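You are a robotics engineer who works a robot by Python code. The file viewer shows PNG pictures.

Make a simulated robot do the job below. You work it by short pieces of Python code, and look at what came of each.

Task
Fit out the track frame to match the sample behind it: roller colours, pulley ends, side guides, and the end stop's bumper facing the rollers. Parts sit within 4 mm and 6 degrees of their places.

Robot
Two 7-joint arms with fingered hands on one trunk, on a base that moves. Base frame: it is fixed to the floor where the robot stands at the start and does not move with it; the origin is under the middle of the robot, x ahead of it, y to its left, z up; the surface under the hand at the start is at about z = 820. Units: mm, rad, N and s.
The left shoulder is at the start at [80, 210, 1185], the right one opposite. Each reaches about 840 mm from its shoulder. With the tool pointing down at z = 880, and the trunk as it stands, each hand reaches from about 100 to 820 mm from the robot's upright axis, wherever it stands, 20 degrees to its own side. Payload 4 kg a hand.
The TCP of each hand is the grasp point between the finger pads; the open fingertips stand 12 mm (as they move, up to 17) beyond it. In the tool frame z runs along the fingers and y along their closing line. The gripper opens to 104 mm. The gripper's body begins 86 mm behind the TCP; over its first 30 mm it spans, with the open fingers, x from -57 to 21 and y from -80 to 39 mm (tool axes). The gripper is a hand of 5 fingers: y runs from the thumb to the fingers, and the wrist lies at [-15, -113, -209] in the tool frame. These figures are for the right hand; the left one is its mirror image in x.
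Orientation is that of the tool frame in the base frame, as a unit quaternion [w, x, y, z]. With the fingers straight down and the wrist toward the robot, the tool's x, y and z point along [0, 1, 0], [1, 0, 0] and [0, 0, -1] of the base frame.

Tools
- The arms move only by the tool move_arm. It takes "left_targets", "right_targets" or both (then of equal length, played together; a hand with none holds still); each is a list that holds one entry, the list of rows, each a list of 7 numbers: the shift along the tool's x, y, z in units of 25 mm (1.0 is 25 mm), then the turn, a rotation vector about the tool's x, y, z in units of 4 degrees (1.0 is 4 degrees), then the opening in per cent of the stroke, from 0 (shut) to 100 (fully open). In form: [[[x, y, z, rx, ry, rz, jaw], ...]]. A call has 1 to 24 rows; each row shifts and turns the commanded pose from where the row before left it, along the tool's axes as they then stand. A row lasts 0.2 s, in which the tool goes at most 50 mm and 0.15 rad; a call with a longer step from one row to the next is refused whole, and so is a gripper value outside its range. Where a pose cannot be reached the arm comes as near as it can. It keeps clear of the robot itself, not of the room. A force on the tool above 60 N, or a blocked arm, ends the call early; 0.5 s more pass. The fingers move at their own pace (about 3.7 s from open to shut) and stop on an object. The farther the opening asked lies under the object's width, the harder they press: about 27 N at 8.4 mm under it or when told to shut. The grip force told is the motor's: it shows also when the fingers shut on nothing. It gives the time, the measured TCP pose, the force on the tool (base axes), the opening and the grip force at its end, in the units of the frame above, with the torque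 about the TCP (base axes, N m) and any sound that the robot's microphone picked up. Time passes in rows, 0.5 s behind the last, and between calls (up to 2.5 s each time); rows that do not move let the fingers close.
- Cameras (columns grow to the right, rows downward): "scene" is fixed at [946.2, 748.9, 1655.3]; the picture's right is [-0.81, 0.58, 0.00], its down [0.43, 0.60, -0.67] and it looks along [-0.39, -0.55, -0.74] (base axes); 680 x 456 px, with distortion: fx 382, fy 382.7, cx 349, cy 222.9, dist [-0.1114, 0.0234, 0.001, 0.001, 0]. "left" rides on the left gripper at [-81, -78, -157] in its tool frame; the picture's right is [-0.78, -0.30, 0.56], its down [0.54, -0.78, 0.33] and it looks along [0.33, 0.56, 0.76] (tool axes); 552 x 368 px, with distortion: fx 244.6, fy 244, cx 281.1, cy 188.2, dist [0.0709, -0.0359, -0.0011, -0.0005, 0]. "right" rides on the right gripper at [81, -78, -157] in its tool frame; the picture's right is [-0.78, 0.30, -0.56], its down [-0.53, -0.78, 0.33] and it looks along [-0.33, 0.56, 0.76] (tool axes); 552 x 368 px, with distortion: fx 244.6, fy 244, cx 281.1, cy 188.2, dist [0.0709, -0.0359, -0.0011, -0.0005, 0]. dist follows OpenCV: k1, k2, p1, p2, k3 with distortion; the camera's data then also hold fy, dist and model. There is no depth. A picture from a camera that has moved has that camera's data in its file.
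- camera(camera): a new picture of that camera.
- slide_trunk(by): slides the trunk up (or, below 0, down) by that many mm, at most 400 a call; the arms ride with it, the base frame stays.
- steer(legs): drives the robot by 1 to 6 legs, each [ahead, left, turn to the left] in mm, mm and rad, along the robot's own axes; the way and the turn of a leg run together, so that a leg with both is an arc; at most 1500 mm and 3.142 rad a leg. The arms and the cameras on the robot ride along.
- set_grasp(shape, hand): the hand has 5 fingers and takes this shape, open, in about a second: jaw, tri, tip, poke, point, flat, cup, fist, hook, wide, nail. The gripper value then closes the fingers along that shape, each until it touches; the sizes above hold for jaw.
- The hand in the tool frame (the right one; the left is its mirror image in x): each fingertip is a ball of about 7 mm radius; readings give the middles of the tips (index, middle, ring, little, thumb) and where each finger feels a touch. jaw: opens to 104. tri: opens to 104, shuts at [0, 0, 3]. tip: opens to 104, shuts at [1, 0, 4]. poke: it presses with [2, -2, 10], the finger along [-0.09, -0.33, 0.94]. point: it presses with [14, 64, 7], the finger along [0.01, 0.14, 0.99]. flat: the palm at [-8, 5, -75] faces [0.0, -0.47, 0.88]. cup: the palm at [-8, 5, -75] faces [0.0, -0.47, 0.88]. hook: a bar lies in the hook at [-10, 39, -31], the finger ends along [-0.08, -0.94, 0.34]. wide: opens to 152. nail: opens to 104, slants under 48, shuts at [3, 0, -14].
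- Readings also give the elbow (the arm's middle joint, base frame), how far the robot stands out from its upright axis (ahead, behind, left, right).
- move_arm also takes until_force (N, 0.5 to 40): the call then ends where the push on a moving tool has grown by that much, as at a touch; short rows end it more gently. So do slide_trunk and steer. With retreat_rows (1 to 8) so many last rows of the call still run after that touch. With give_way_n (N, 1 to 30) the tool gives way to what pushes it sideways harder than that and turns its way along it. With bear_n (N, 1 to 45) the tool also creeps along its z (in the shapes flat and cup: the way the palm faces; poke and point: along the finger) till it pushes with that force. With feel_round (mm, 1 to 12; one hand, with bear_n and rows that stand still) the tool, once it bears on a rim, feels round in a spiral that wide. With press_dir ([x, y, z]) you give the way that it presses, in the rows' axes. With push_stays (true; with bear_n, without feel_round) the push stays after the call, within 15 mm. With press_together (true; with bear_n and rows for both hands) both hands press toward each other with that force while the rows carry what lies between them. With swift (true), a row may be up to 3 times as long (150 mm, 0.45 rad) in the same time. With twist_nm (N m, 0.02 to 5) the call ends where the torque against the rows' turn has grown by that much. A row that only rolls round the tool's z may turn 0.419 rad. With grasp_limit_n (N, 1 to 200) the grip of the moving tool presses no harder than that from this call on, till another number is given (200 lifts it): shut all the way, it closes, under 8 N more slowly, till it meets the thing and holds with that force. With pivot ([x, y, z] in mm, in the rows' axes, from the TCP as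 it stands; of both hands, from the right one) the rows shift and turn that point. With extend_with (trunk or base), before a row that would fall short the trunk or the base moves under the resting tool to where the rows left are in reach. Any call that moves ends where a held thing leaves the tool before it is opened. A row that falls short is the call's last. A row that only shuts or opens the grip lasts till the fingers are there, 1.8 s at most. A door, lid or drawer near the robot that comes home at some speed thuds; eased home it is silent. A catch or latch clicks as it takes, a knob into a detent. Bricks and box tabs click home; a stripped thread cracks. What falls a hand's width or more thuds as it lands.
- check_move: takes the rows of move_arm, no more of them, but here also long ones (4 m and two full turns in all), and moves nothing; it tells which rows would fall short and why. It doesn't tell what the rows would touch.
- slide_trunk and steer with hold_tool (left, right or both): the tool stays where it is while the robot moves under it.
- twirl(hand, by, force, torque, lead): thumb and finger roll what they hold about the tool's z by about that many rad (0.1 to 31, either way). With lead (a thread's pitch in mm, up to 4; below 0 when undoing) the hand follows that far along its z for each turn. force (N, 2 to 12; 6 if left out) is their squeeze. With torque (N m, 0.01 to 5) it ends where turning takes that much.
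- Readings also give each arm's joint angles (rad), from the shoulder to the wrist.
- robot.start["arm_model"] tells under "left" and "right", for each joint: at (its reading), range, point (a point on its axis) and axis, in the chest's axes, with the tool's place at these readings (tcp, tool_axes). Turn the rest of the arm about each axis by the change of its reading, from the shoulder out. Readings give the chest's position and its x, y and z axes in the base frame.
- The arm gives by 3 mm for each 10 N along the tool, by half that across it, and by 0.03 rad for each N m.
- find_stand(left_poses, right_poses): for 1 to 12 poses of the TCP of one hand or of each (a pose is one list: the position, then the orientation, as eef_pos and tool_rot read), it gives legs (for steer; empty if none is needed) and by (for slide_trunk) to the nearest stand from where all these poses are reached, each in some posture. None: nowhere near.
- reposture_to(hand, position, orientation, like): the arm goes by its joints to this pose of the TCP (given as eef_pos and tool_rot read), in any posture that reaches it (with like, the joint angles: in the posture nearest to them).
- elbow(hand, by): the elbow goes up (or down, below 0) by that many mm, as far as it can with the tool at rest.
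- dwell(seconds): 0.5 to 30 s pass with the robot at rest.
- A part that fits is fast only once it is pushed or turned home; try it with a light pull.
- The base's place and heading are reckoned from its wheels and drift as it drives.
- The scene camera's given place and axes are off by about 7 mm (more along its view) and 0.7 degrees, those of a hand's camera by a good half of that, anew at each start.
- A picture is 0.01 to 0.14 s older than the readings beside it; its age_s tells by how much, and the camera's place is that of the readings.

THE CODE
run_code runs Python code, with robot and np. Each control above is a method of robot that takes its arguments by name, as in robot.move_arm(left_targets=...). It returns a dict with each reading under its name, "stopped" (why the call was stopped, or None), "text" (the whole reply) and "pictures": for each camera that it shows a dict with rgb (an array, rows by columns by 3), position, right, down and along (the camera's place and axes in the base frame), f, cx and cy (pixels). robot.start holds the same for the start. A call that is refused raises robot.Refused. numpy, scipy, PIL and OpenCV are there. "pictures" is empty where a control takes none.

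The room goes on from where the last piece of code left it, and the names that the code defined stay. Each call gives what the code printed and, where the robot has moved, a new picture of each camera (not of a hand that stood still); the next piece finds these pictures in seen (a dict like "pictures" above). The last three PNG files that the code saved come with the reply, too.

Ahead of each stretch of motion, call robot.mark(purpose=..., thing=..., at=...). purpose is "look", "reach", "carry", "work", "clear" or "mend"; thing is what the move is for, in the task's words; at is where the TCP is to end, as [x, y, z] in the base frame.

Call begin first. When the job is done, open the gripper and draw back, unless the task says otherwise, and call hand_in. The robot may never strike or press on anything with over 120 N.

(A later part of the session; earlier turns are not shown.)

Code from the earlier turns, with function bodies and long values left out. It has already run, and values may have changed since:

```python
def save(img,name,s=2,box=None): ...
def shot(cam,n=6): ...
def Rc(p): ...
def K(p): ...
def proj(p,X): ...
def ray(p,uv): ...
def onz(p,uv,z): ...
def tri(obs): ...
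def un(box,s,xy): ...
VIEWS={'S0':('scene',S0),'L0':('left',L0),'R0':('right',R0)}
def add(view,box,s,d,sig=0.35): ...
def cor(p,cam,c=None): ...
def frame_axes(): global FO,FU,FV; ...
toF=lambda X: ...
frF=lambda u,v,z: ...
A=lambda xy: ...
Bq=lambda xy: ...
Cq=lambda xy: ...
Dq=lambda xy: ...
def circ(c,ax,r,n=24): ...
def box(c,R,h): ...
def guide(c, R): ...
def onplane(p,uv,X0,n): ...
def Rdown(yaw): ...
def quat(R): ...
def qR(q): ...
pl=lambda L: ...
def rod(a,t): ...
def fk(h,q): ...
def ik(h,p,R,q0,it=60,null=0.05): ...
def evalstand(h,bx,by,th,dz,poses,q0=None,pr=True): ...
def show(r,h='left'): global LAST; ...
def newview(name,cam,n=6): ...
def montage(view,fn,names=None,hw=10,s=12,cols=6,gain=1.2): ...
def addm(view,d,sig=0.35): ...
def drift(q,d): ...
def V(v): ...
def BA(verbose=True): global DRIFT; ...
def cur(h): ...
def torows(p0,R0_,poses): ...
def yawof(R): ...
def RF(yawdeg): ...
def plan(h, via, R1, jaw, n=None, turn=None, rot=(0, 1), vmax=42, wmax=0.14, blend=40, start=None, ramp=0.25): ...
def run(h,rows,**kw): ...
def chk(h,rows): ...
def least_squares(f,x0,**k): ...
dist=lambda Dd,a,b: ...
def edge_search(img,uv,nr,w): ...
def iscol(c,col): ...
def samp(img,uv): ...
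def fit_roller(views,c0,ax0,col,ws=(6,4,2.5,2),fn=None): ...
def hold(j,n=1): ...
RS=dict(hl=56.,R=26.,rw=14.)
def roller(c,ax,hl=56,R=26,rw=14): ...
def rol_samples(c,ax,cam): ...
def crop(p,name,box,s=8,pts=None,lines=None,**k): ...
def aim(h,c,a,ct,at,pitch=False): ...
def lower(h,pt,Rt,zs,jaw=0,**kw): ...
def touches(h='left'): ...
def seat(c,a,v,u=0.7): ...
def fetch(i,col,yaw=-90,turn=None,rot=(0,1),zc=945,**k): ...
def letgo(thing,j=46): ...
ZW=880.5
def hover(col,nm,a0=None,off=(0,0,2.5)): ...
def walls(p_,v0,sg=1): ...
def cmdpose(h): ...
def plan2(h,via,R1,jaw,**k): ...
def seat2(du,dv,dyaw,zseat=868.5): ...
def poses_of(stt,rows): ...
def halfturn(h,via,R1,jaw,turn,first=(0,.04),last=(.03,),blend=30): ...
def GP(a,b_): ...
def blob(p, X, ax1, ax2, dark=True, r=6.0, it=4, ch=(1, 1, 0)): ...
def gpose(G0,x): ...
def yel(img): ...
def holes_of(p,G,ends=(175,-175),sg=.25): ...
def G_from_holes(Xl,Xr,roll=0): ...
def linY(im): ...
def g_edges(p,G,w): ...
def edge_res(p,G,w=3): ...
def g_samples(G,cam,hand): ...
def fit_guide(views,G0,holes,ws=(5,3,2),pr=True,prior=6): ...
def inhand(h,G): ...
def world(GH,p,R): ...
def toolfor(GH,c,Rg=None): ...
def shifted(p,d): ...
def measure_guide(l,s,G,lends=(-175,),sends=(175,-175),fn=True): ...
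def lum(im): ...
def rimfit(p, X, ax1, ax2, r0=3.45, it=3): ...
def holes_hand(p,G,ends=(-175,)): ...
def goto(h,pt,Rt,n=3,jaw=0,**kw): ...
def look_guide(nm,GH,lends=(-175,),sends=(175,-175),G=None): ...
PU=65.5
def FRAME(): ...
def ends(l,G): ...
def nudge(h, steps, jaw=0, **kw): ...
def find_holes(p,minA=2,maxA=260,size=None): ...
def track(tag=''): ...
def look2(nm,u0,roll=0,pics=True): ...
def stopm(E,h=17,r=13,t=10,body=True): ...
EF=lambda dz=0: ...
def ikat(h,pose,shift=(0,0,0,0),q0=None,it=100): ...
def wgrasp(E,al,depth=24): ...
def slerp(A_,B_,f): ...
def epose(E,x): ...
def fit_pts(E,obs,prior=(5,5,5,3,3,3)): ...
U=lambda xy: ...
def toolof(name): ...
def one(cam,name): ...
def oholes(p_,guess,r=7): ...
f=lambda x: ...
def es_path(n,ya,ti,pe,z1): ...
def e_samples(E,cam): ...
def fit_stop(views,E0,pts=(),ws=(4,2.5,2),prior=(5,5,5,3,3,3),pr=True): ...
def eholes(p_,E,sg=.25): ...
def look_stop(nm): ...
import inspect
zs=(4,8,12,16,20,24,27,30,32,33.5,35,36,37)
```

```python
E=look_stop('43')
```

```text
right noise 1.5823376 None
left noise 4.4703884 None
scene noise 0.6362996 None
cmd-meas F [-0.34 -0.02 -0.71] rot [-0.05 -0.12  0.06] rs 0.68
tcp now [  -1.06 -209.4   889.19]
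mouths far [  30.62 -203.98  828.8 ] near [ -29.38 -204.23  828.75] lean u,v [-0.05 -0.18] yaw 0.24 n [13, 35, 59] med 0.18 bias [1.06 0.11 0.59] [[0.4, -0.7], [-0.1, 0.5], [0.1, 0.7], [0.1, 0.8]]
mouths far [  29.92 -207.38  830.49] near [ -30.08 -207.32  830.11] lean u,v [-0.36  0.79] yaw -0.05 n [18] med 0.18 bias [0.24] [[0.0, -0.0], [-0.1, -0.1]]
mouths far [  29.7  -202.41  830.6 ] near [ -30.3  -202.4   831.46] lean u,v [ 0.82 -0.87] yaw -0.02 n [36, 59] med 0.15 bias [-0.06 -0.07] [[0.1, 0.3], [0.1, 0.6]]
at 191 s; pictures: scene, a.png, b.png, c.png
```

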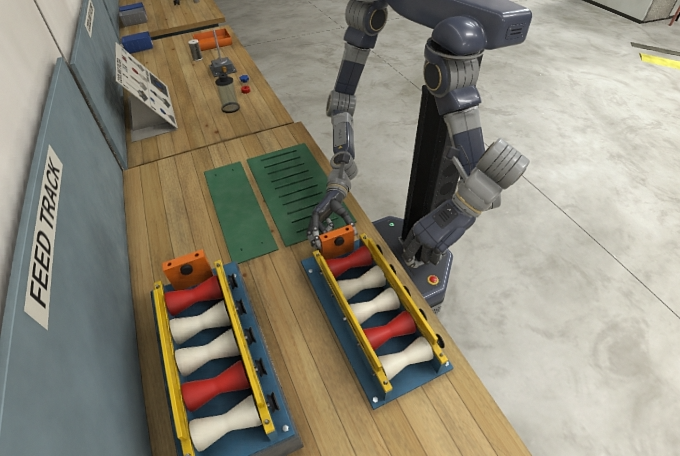

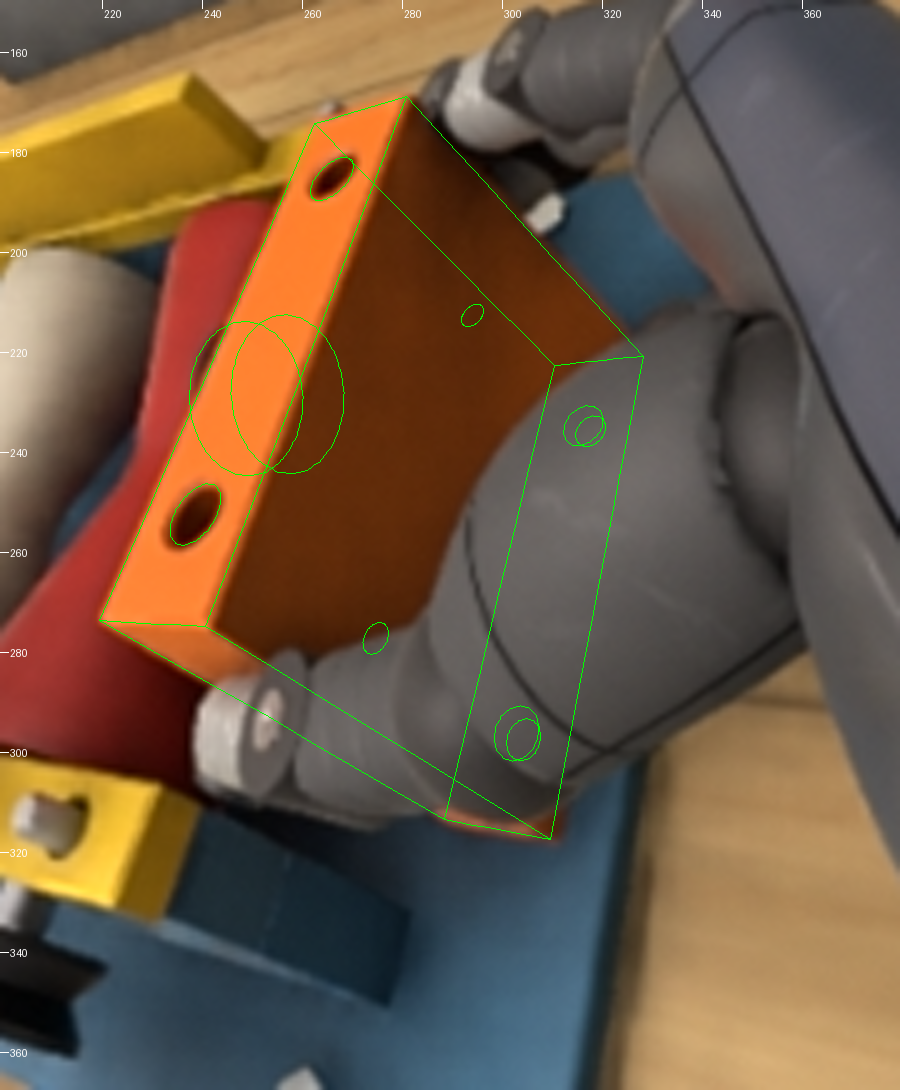

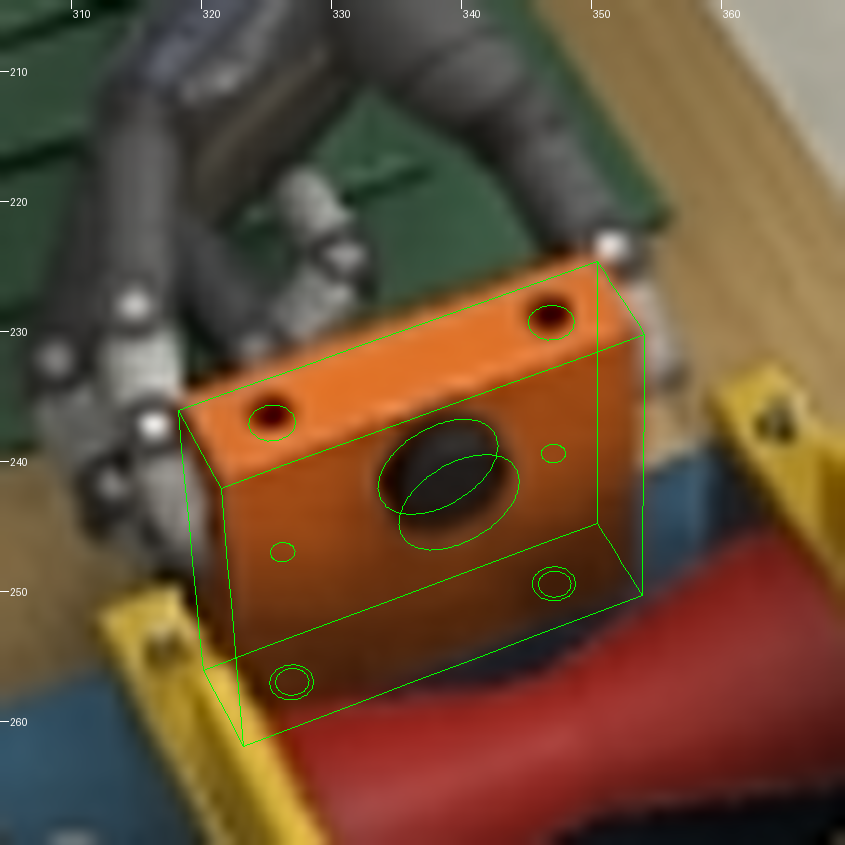

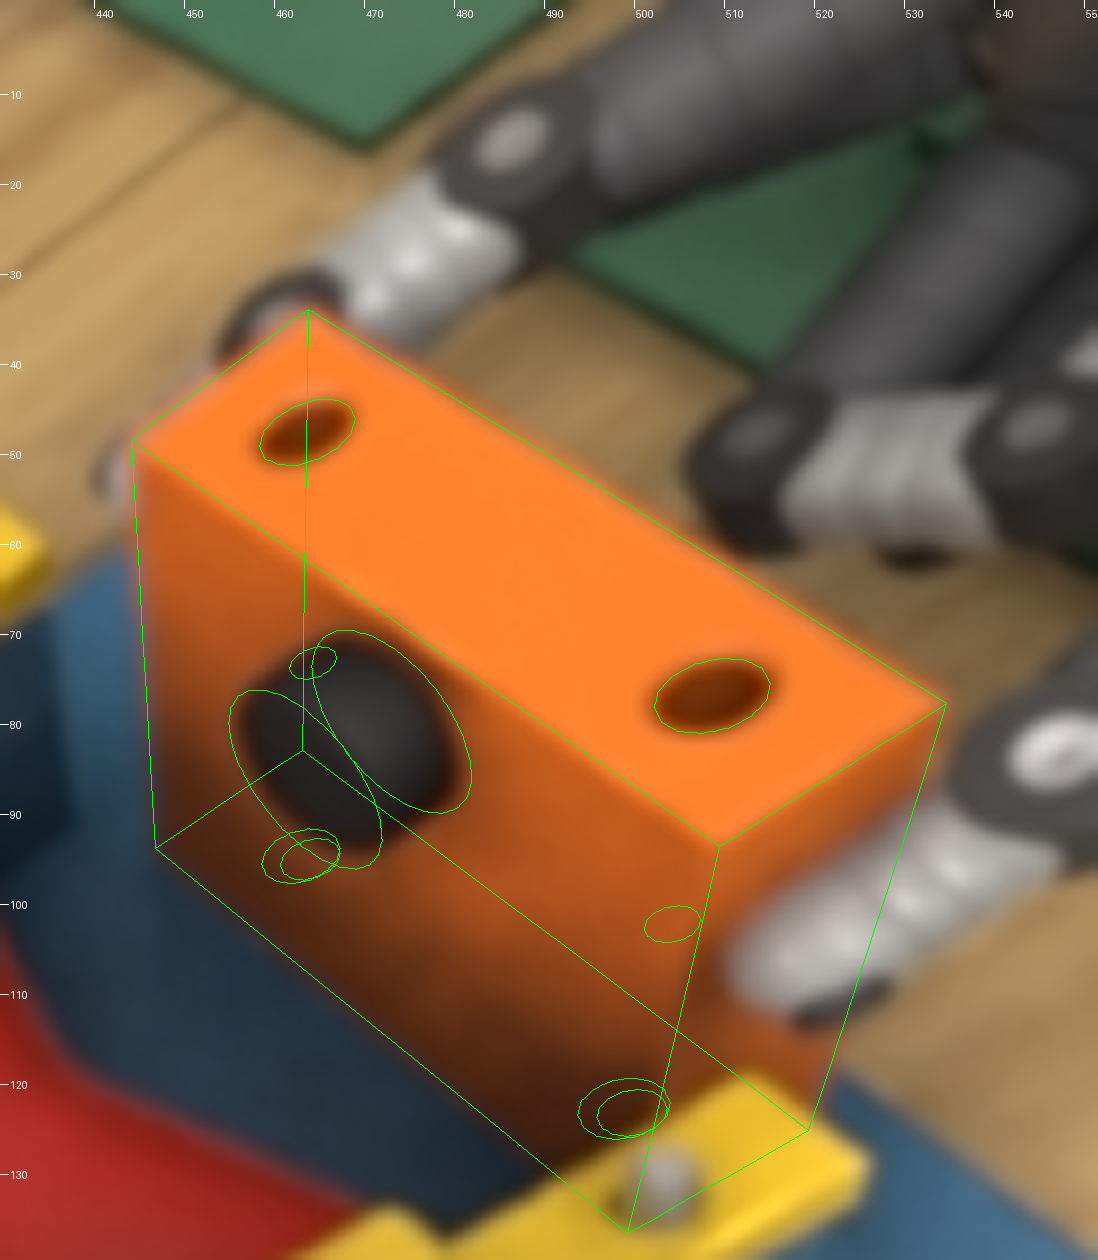

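```python
p,R=cur('right')
via=[frF(-1,-232,905),frF(-3,-255,955),frF(-8,-275,1010)]
rows=plan2('right',via,R,100,vmax=22)
print(np.round(rows,2))
print(robot.check_move(right_targets=[rows])['text'])
```

```text
cmd-meas F [-0.34 -0.02 -0.71] rot [-0.05 -0.12  0.06] rs 0.68
9 every row is in reach
end offset [-0.    0.01 -0.04]
[[  0.08   0.    -0.26  -0.     0.     0.   100.  ]
 [  0.19   0.    -0.51  -0.     0.     0.   100.  ]
 [  0.48  -0.02  -0.65  -0.     0.     0.   100.  ]
 [  0.59  -0.03  -0.55  -0.     0.     0.   100.  ]
 [  0.62  -0.05  -0.52  -0.     0.     0.   100.  ]
 [  0.63  -0.06  -0.5   -0.     0.     0.   100.  ]
 [  0.64  -0.07  -0.49  -0.     0.     0.   100.  ]
 [  0.43  -0.05  -0.32  -0.     0.     0.   100.  ]
 [  0.22  -0.03  -0.16  -0.     0.     0.   100.  ]]
every row is in reach
right fingertips at the last pose, as now bent (base frame): [[635.0, 131.0, 1017.0], [633.0, 127.0, 1000.0], [565.0, 67.0, 1006.0], [561.0, 59.0, 996.0], [535.0, 147.0, 1010.0]]
at 191 s; pictures: scene
```

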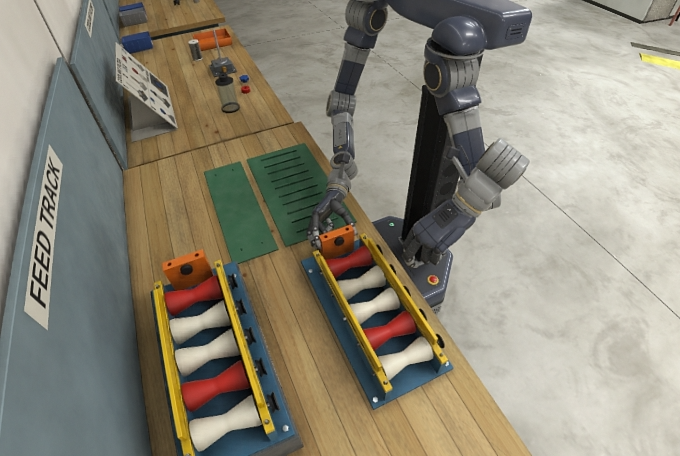

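```python
robot.mark(purpose='clear',thing='end stop',at=[float(x) for x in via[-1]])
r=run('right',hold(100))
if r['right_grip_width']>98 and not any(t is not None for t in (r.get('right_touch') or [None])):
    r=run('right',rows)
```

```text
t 195.6 stop None | pos [600.2 199.8 887.2] F [  -1.58 -208.22  887.2 ] yaw -0.69 tilt [ 0.45 54.88]
   force [-0.4, -0.3, 0.5] mom [0.01, -0.02, -0.05] w 96.1 gf 0.0 tips [[8.6, 58.7, 2.9], [-8.9, 58.4, 3.5], [-24.9, -6.9, -56.4], [-36.1, -8.6, -62.0], [0.2, -59.8, 0.9]]
   q [-0.244, 0.353, -0.981, 1.22, -0.902, -0.276, 2.648] elbow [286.5, -234.7, 960.5] base [152.4, -5.2, -0.174] chest [152.5, -1.3, 1245.7]
    left_mean force [0.05, 0.07, 0.04]
    right_mean force [0.73, -0.56, 0.46]
    right joints allow a turn about the tool's z of [3.142, 0.0]
at 196 s; pictures: scene, right
```

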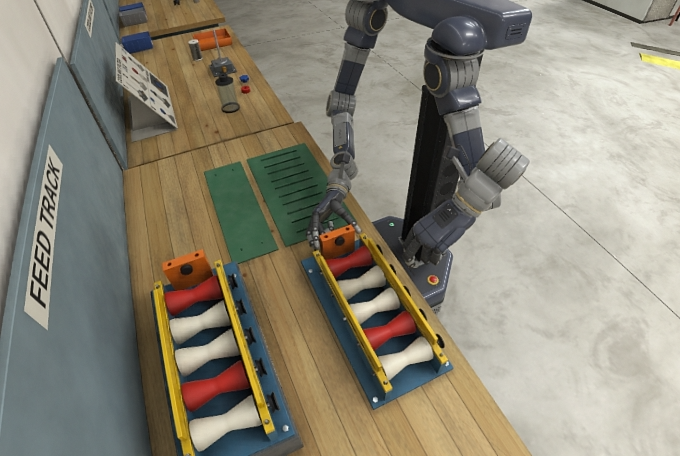

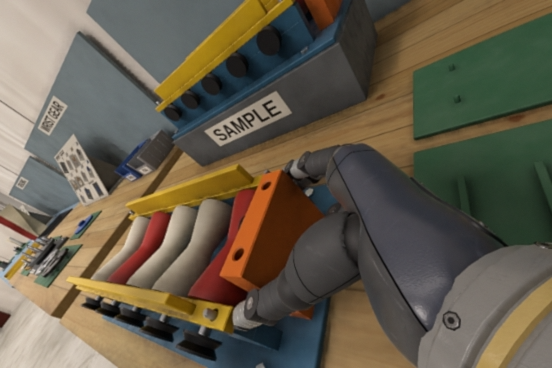

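```python
r=run('right',rows)
```

```text
t 200.2 stop None | pos [ 583.2  136.4 1011.4] F [  -7.07 -273.63 1011.4 ] yaw -0.76 tilt [ 0.5  54.82]
   force [0.4, 0.7, 0.6] mom [0.02, -0.03, 0.03] w 96.1 gf 0.0 tips [[8.6, 58.7, 2.9], [-8.9, 58.4, 3.5], [-24.9, -6.9, -56.4], [-36.1, -8.6, -62.0], [0.2, -59.8, 0.9]]
   q [0.323, 0.496, -1.496, 1.761, -0.218, -0.585, 2.133] elbow [308.5, -306.8, 979.1] base [152.4, -5.2, -0.174] chest [151.9, -0.9, 1245.4]
    right joints allow a turn about the tool's z of [2.269, -5.585]
at 200 s; pictures: scene, right
```

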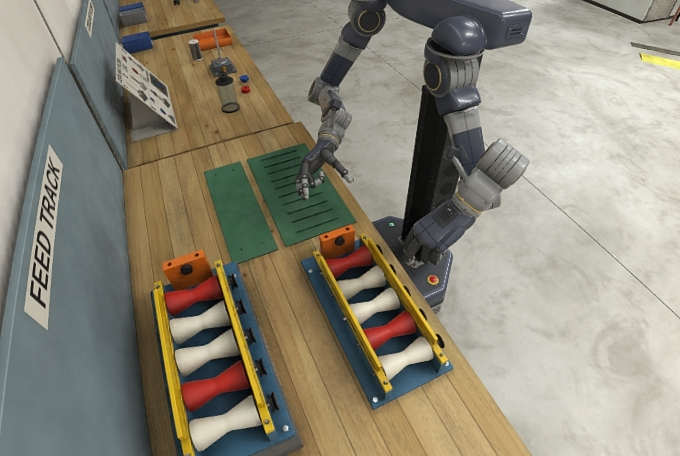

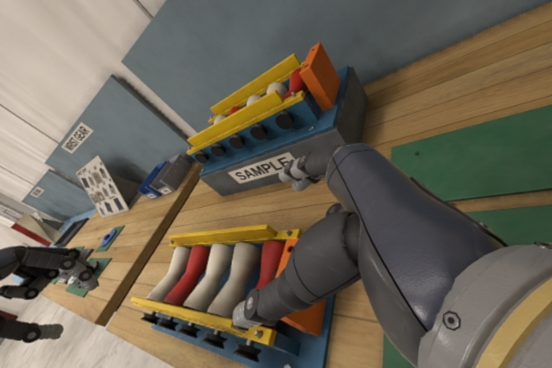

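```python
r_=newview('R44','right',6);l=newview('L44','left',8);s=newview('S44','scene',6)
crop(s,'a.png',(135,205,475,456),4,gain=1.1)
crop(r_,'b.png',(110,20,380,368),4,gain=1.3)
crop(l,'c.png',(0,0,552,368),2,gain=1.2)
```

```text
right noise 2.1749566 None
left noise 5.1107683 None
scene noise 0.6998794 None
at 211 s; pictures: a.png, b.png, c.png
```

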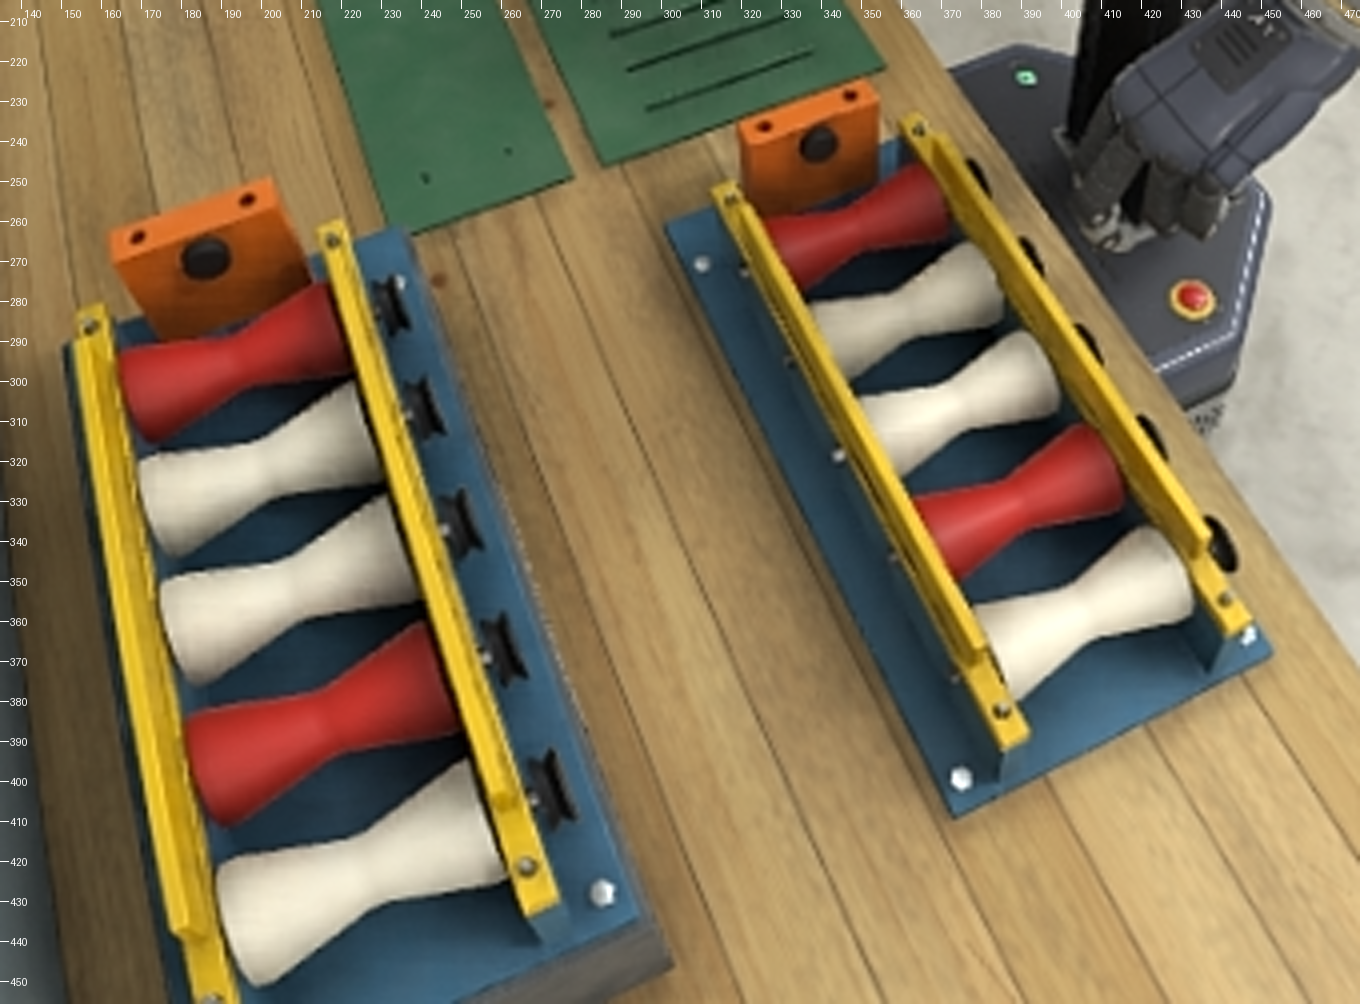

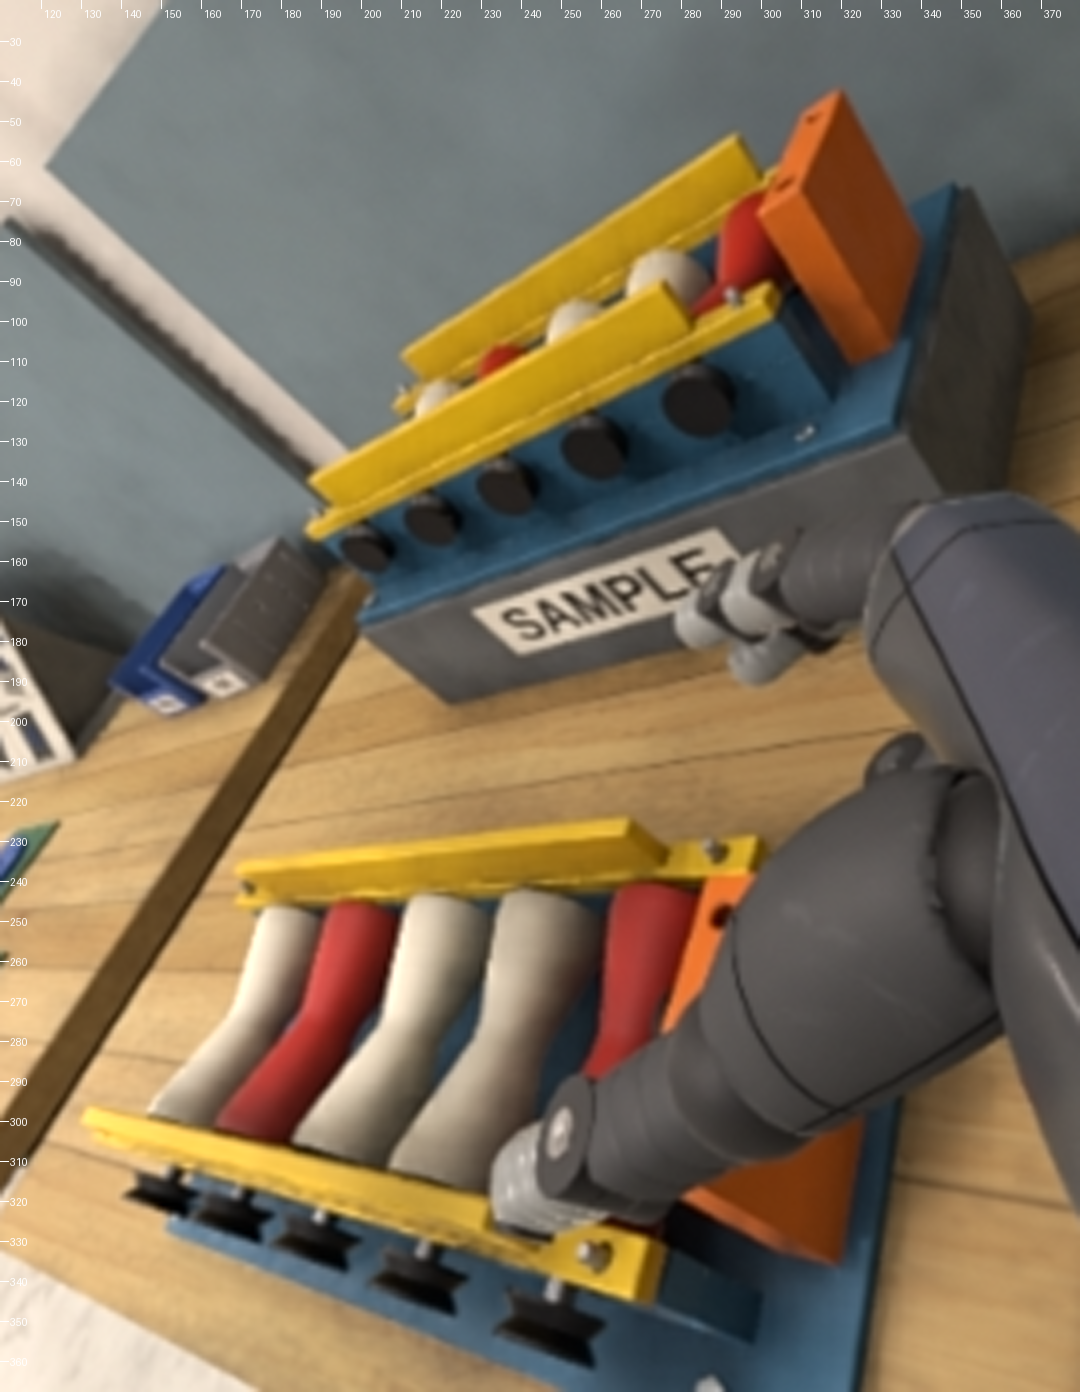

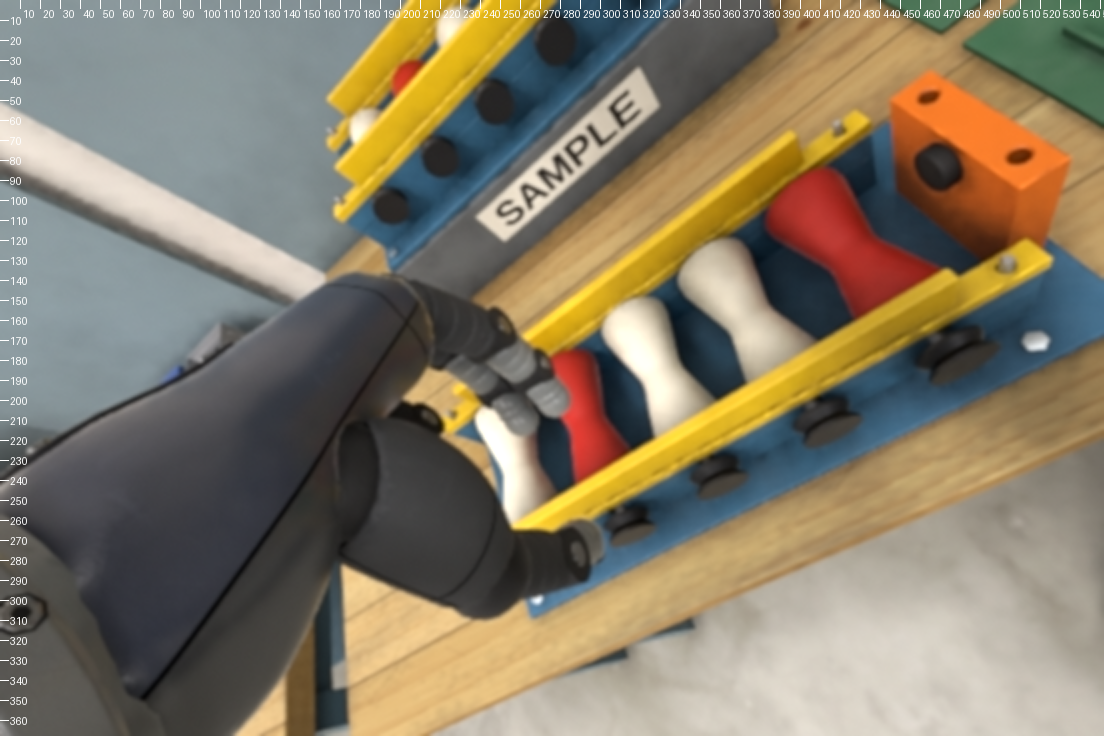

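```python
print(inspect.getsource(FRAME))
E=fit_stop([r_,s,l],EF(),eholes(s,EF()))
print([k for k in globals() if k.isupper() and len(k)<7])
```

```text
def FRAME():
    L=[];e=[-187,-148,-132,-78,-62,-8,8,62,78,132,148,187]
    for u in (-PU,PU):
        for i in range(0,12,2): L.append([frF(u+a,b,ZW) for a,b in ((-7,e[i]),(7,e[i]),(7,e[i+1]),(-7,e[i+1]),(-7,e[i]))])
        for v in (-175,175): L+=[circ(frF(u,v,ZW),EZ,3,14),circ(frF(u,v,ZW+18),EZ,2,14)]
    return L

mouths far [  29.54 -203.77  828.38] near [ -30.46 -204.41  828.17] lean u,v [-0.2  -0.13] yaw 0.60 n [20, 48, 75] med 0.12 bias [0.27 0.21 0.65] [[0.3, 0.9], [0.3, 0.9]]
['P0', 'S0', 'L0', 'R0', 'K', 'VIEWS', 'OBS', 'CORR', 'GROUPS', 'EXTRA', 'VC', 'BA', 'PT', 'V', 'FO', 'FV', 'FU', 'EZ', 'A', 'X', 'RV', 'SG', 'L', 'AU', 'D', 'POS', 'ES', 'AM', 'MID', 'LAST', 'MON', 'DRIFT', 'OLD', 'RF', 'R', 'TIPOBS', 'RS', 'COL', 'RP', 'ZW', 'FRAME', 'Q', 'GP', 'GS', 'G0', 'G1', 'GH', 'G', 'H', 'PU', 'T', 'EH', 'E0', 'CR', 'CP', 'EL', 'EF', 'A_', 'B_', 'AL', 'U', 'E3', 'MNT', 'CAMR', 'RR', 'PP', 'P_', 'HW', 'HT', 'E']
at 211 s; pictures: none, as the robot has not moved
```

```python
print(ZW,PU,RS)
for v,c in zip((-140,-70,0,70,140),('red','white','white','red','white')):
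    fit_roller([r_,l,s],frF(0,v,ZW-12),FU,c,ws=(4,2.5,2))
crop(l,'a.png',(220,30,552,310),4,lines=FRAME(),gain=1.2,step=20)
```

```text
880.5 65.5 {'hl': 56.0, 'R': 26.0, 'rw': 14.0}
roller F [  -3.21 -137.03  870.24] far end dv,dz [0.2  1.53] n [17, 63, 60] med 0.34 sd [0.25 0.11 0.24 0.14 0.33]
roller F [ -1.   -68.27 864.59] far end dv,dz [ 0.43 -0.87] n [45, 57, 61] med 0.30 sd [0.15 0.08 0.13 0.16 0.24]
roller F [ -0.25   1.26 865.64] far end dv,dz [ 1.01 -1.43] n [37, 66, 67] med 0.35 sd [0.19 0.13 0.16 0.21 0.27]
roller F [ -0.07  69.73 866.67] far end dv,dz [-0.69 -1.65] n [44, 50, 68] med 0.20 sd [0.2  0.09 0.14 0.15 0.26]
roller F [ -0.6  139.41 866.22] far end dv,dz [ 0.05 -0.49] n [42, 31, 70] med 0.13 sd [0.17 0.09 0.13 0.17 0.24]
at 211 s; pictures: a.png
```

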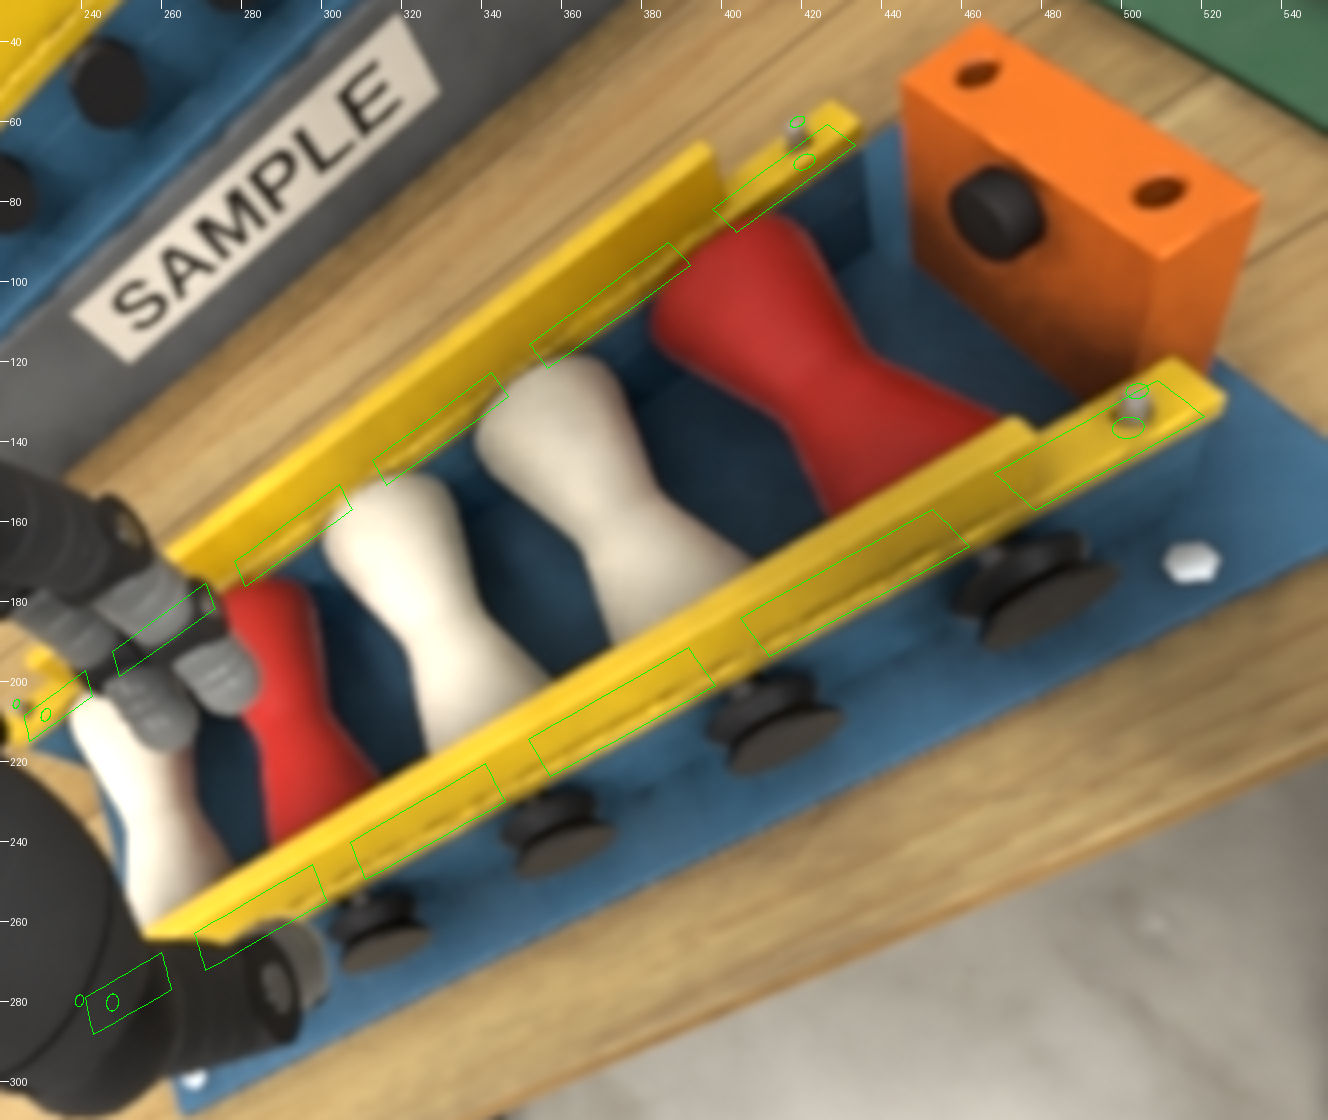

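```python
print(list(VIEWS)[-40:])
for v,c in zip((-140,-70,0,70,140),('red','white','white','red','white')):
    fit_roller([l,s],frF(0,v,866),FU,c,ws=(2.5,2,2))
fit_roller([l,s,V('R43')],frF(0,-140,866),FU,'red',ws=(2.5,2,2))
Ls=sum([roller(frF(0,v,866),-FU,**RS) for v in (-140,-70,0,70,140)],[])
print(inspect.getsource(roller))
crop(l,'a.png',(280,60,520,290),5,lines=Ls,gain=1.3,step=20)
crop(r_,'b.png',(130,220,310,368),7,lines=Ls,gain=1.5,step=20)
crop(s,'c.png',(300,220,460,410),6,lines=Ls,gain=1.2,step=20)
```

```text
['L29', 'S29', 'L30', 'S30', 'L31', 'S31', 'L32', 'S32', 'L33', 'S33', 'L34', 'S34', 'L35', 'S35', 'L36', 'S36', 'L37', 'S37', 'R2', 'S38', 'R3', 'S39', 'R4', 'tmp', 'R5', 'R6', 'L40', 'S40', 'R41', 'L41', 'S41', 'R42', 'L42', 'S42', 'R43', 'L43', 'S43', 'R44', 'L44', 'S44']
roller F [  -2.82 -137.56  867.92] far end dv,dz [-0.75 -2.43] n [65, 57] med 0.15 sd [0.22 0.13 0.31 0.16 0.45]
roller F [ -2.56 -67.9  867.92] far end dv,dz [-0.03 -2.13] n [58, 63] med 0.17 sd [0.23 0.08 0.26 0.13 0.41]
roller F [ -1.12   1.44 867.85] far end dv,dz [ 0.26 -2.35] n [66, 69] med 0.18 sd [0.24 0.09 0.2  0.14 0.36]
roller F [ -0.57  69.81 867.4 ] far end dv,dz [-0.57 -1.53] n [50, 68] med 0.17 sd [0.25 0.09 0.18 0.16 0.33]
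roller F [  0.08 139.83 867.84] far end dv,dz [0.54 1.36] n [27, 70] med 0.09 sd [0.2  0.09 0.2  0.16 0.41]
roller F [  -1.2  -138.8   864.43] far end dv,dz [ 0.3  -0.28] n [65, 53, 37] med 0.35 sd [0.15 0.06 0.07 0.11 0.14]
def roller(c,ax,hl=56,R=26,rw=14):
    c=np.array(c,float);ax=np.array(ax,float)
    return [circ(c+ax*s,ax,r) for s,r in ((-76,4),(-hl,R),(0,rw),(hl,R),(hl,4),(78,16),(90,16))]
at 211 s; pictures: a.png, b.png, c.png
```

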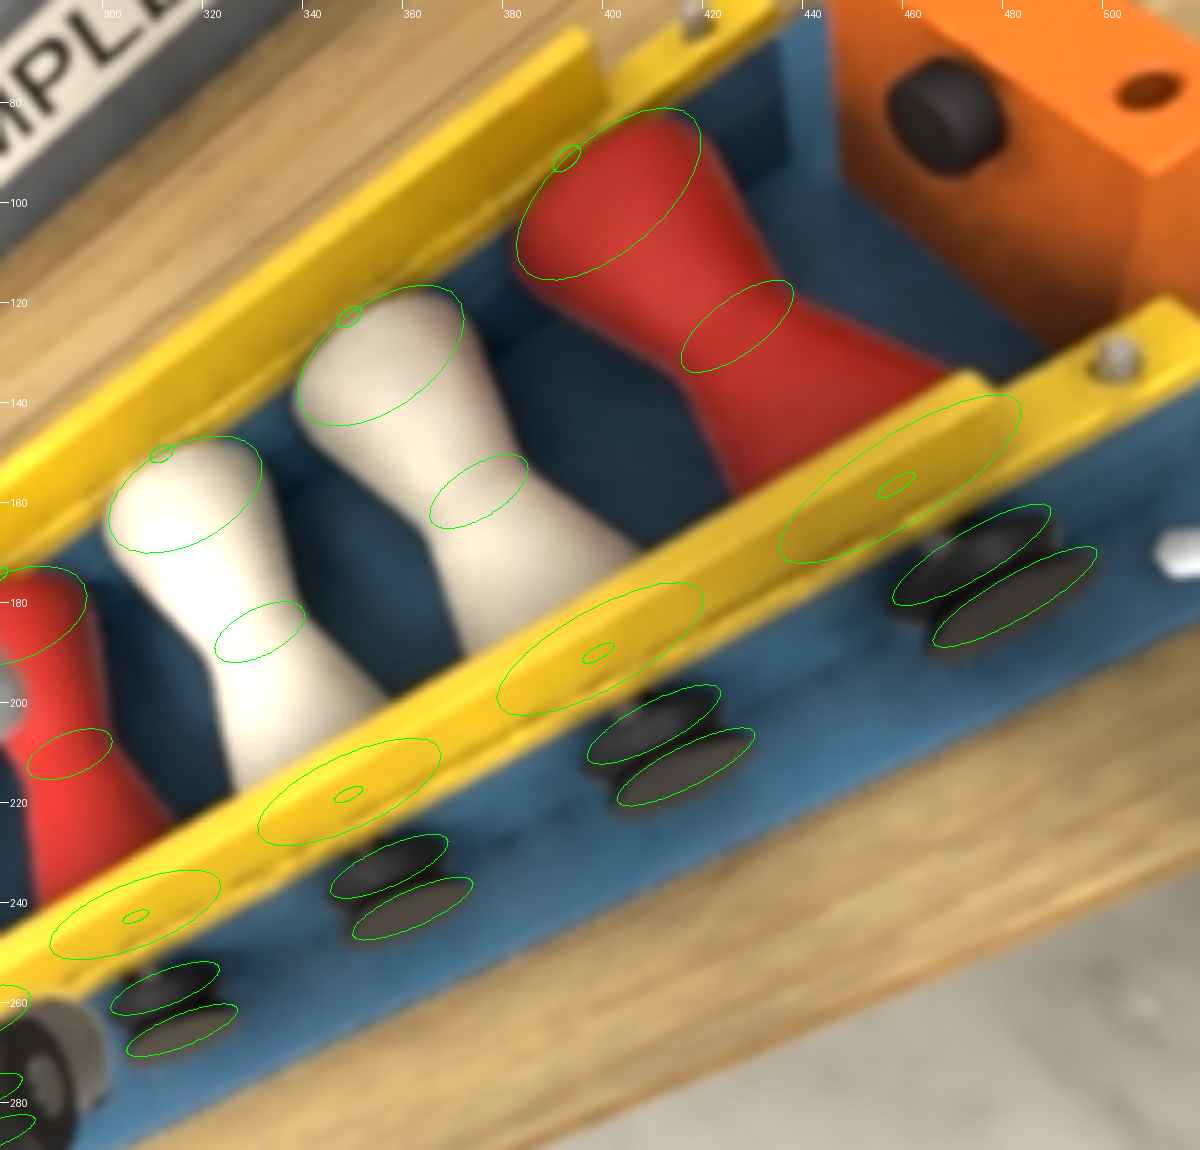

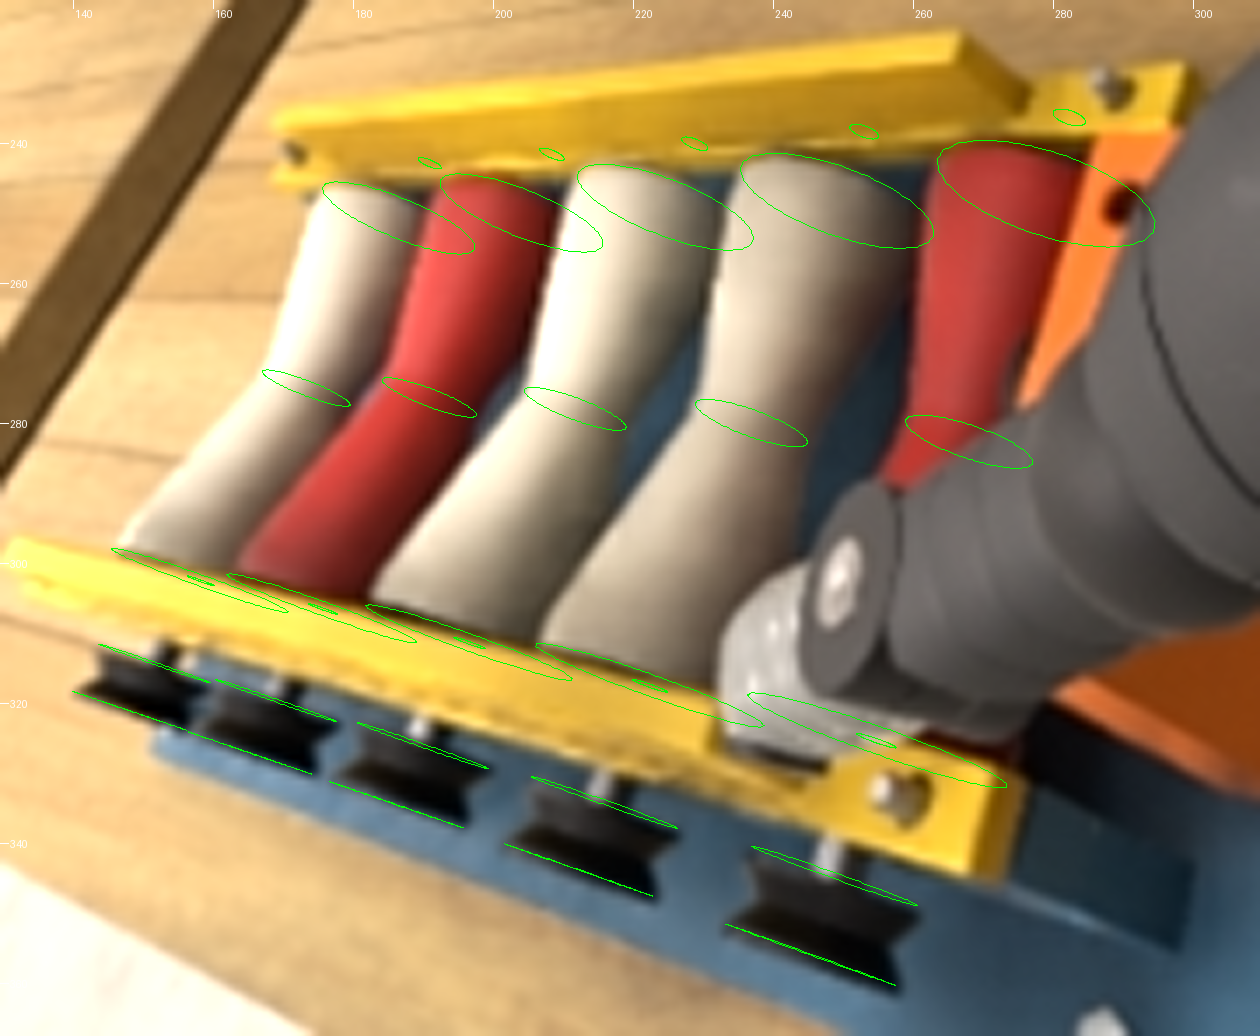

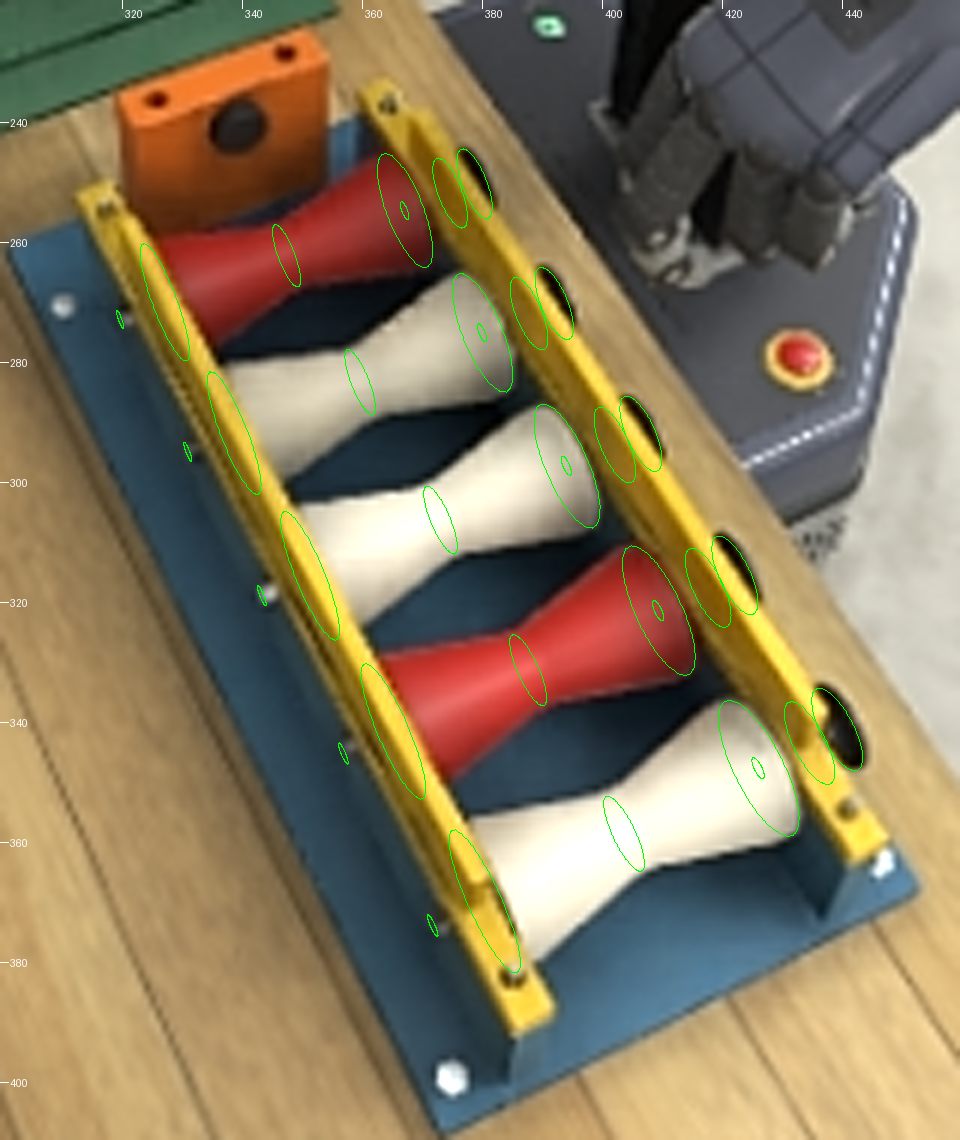

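Request:
hand_in()

```text
Handed in.
```

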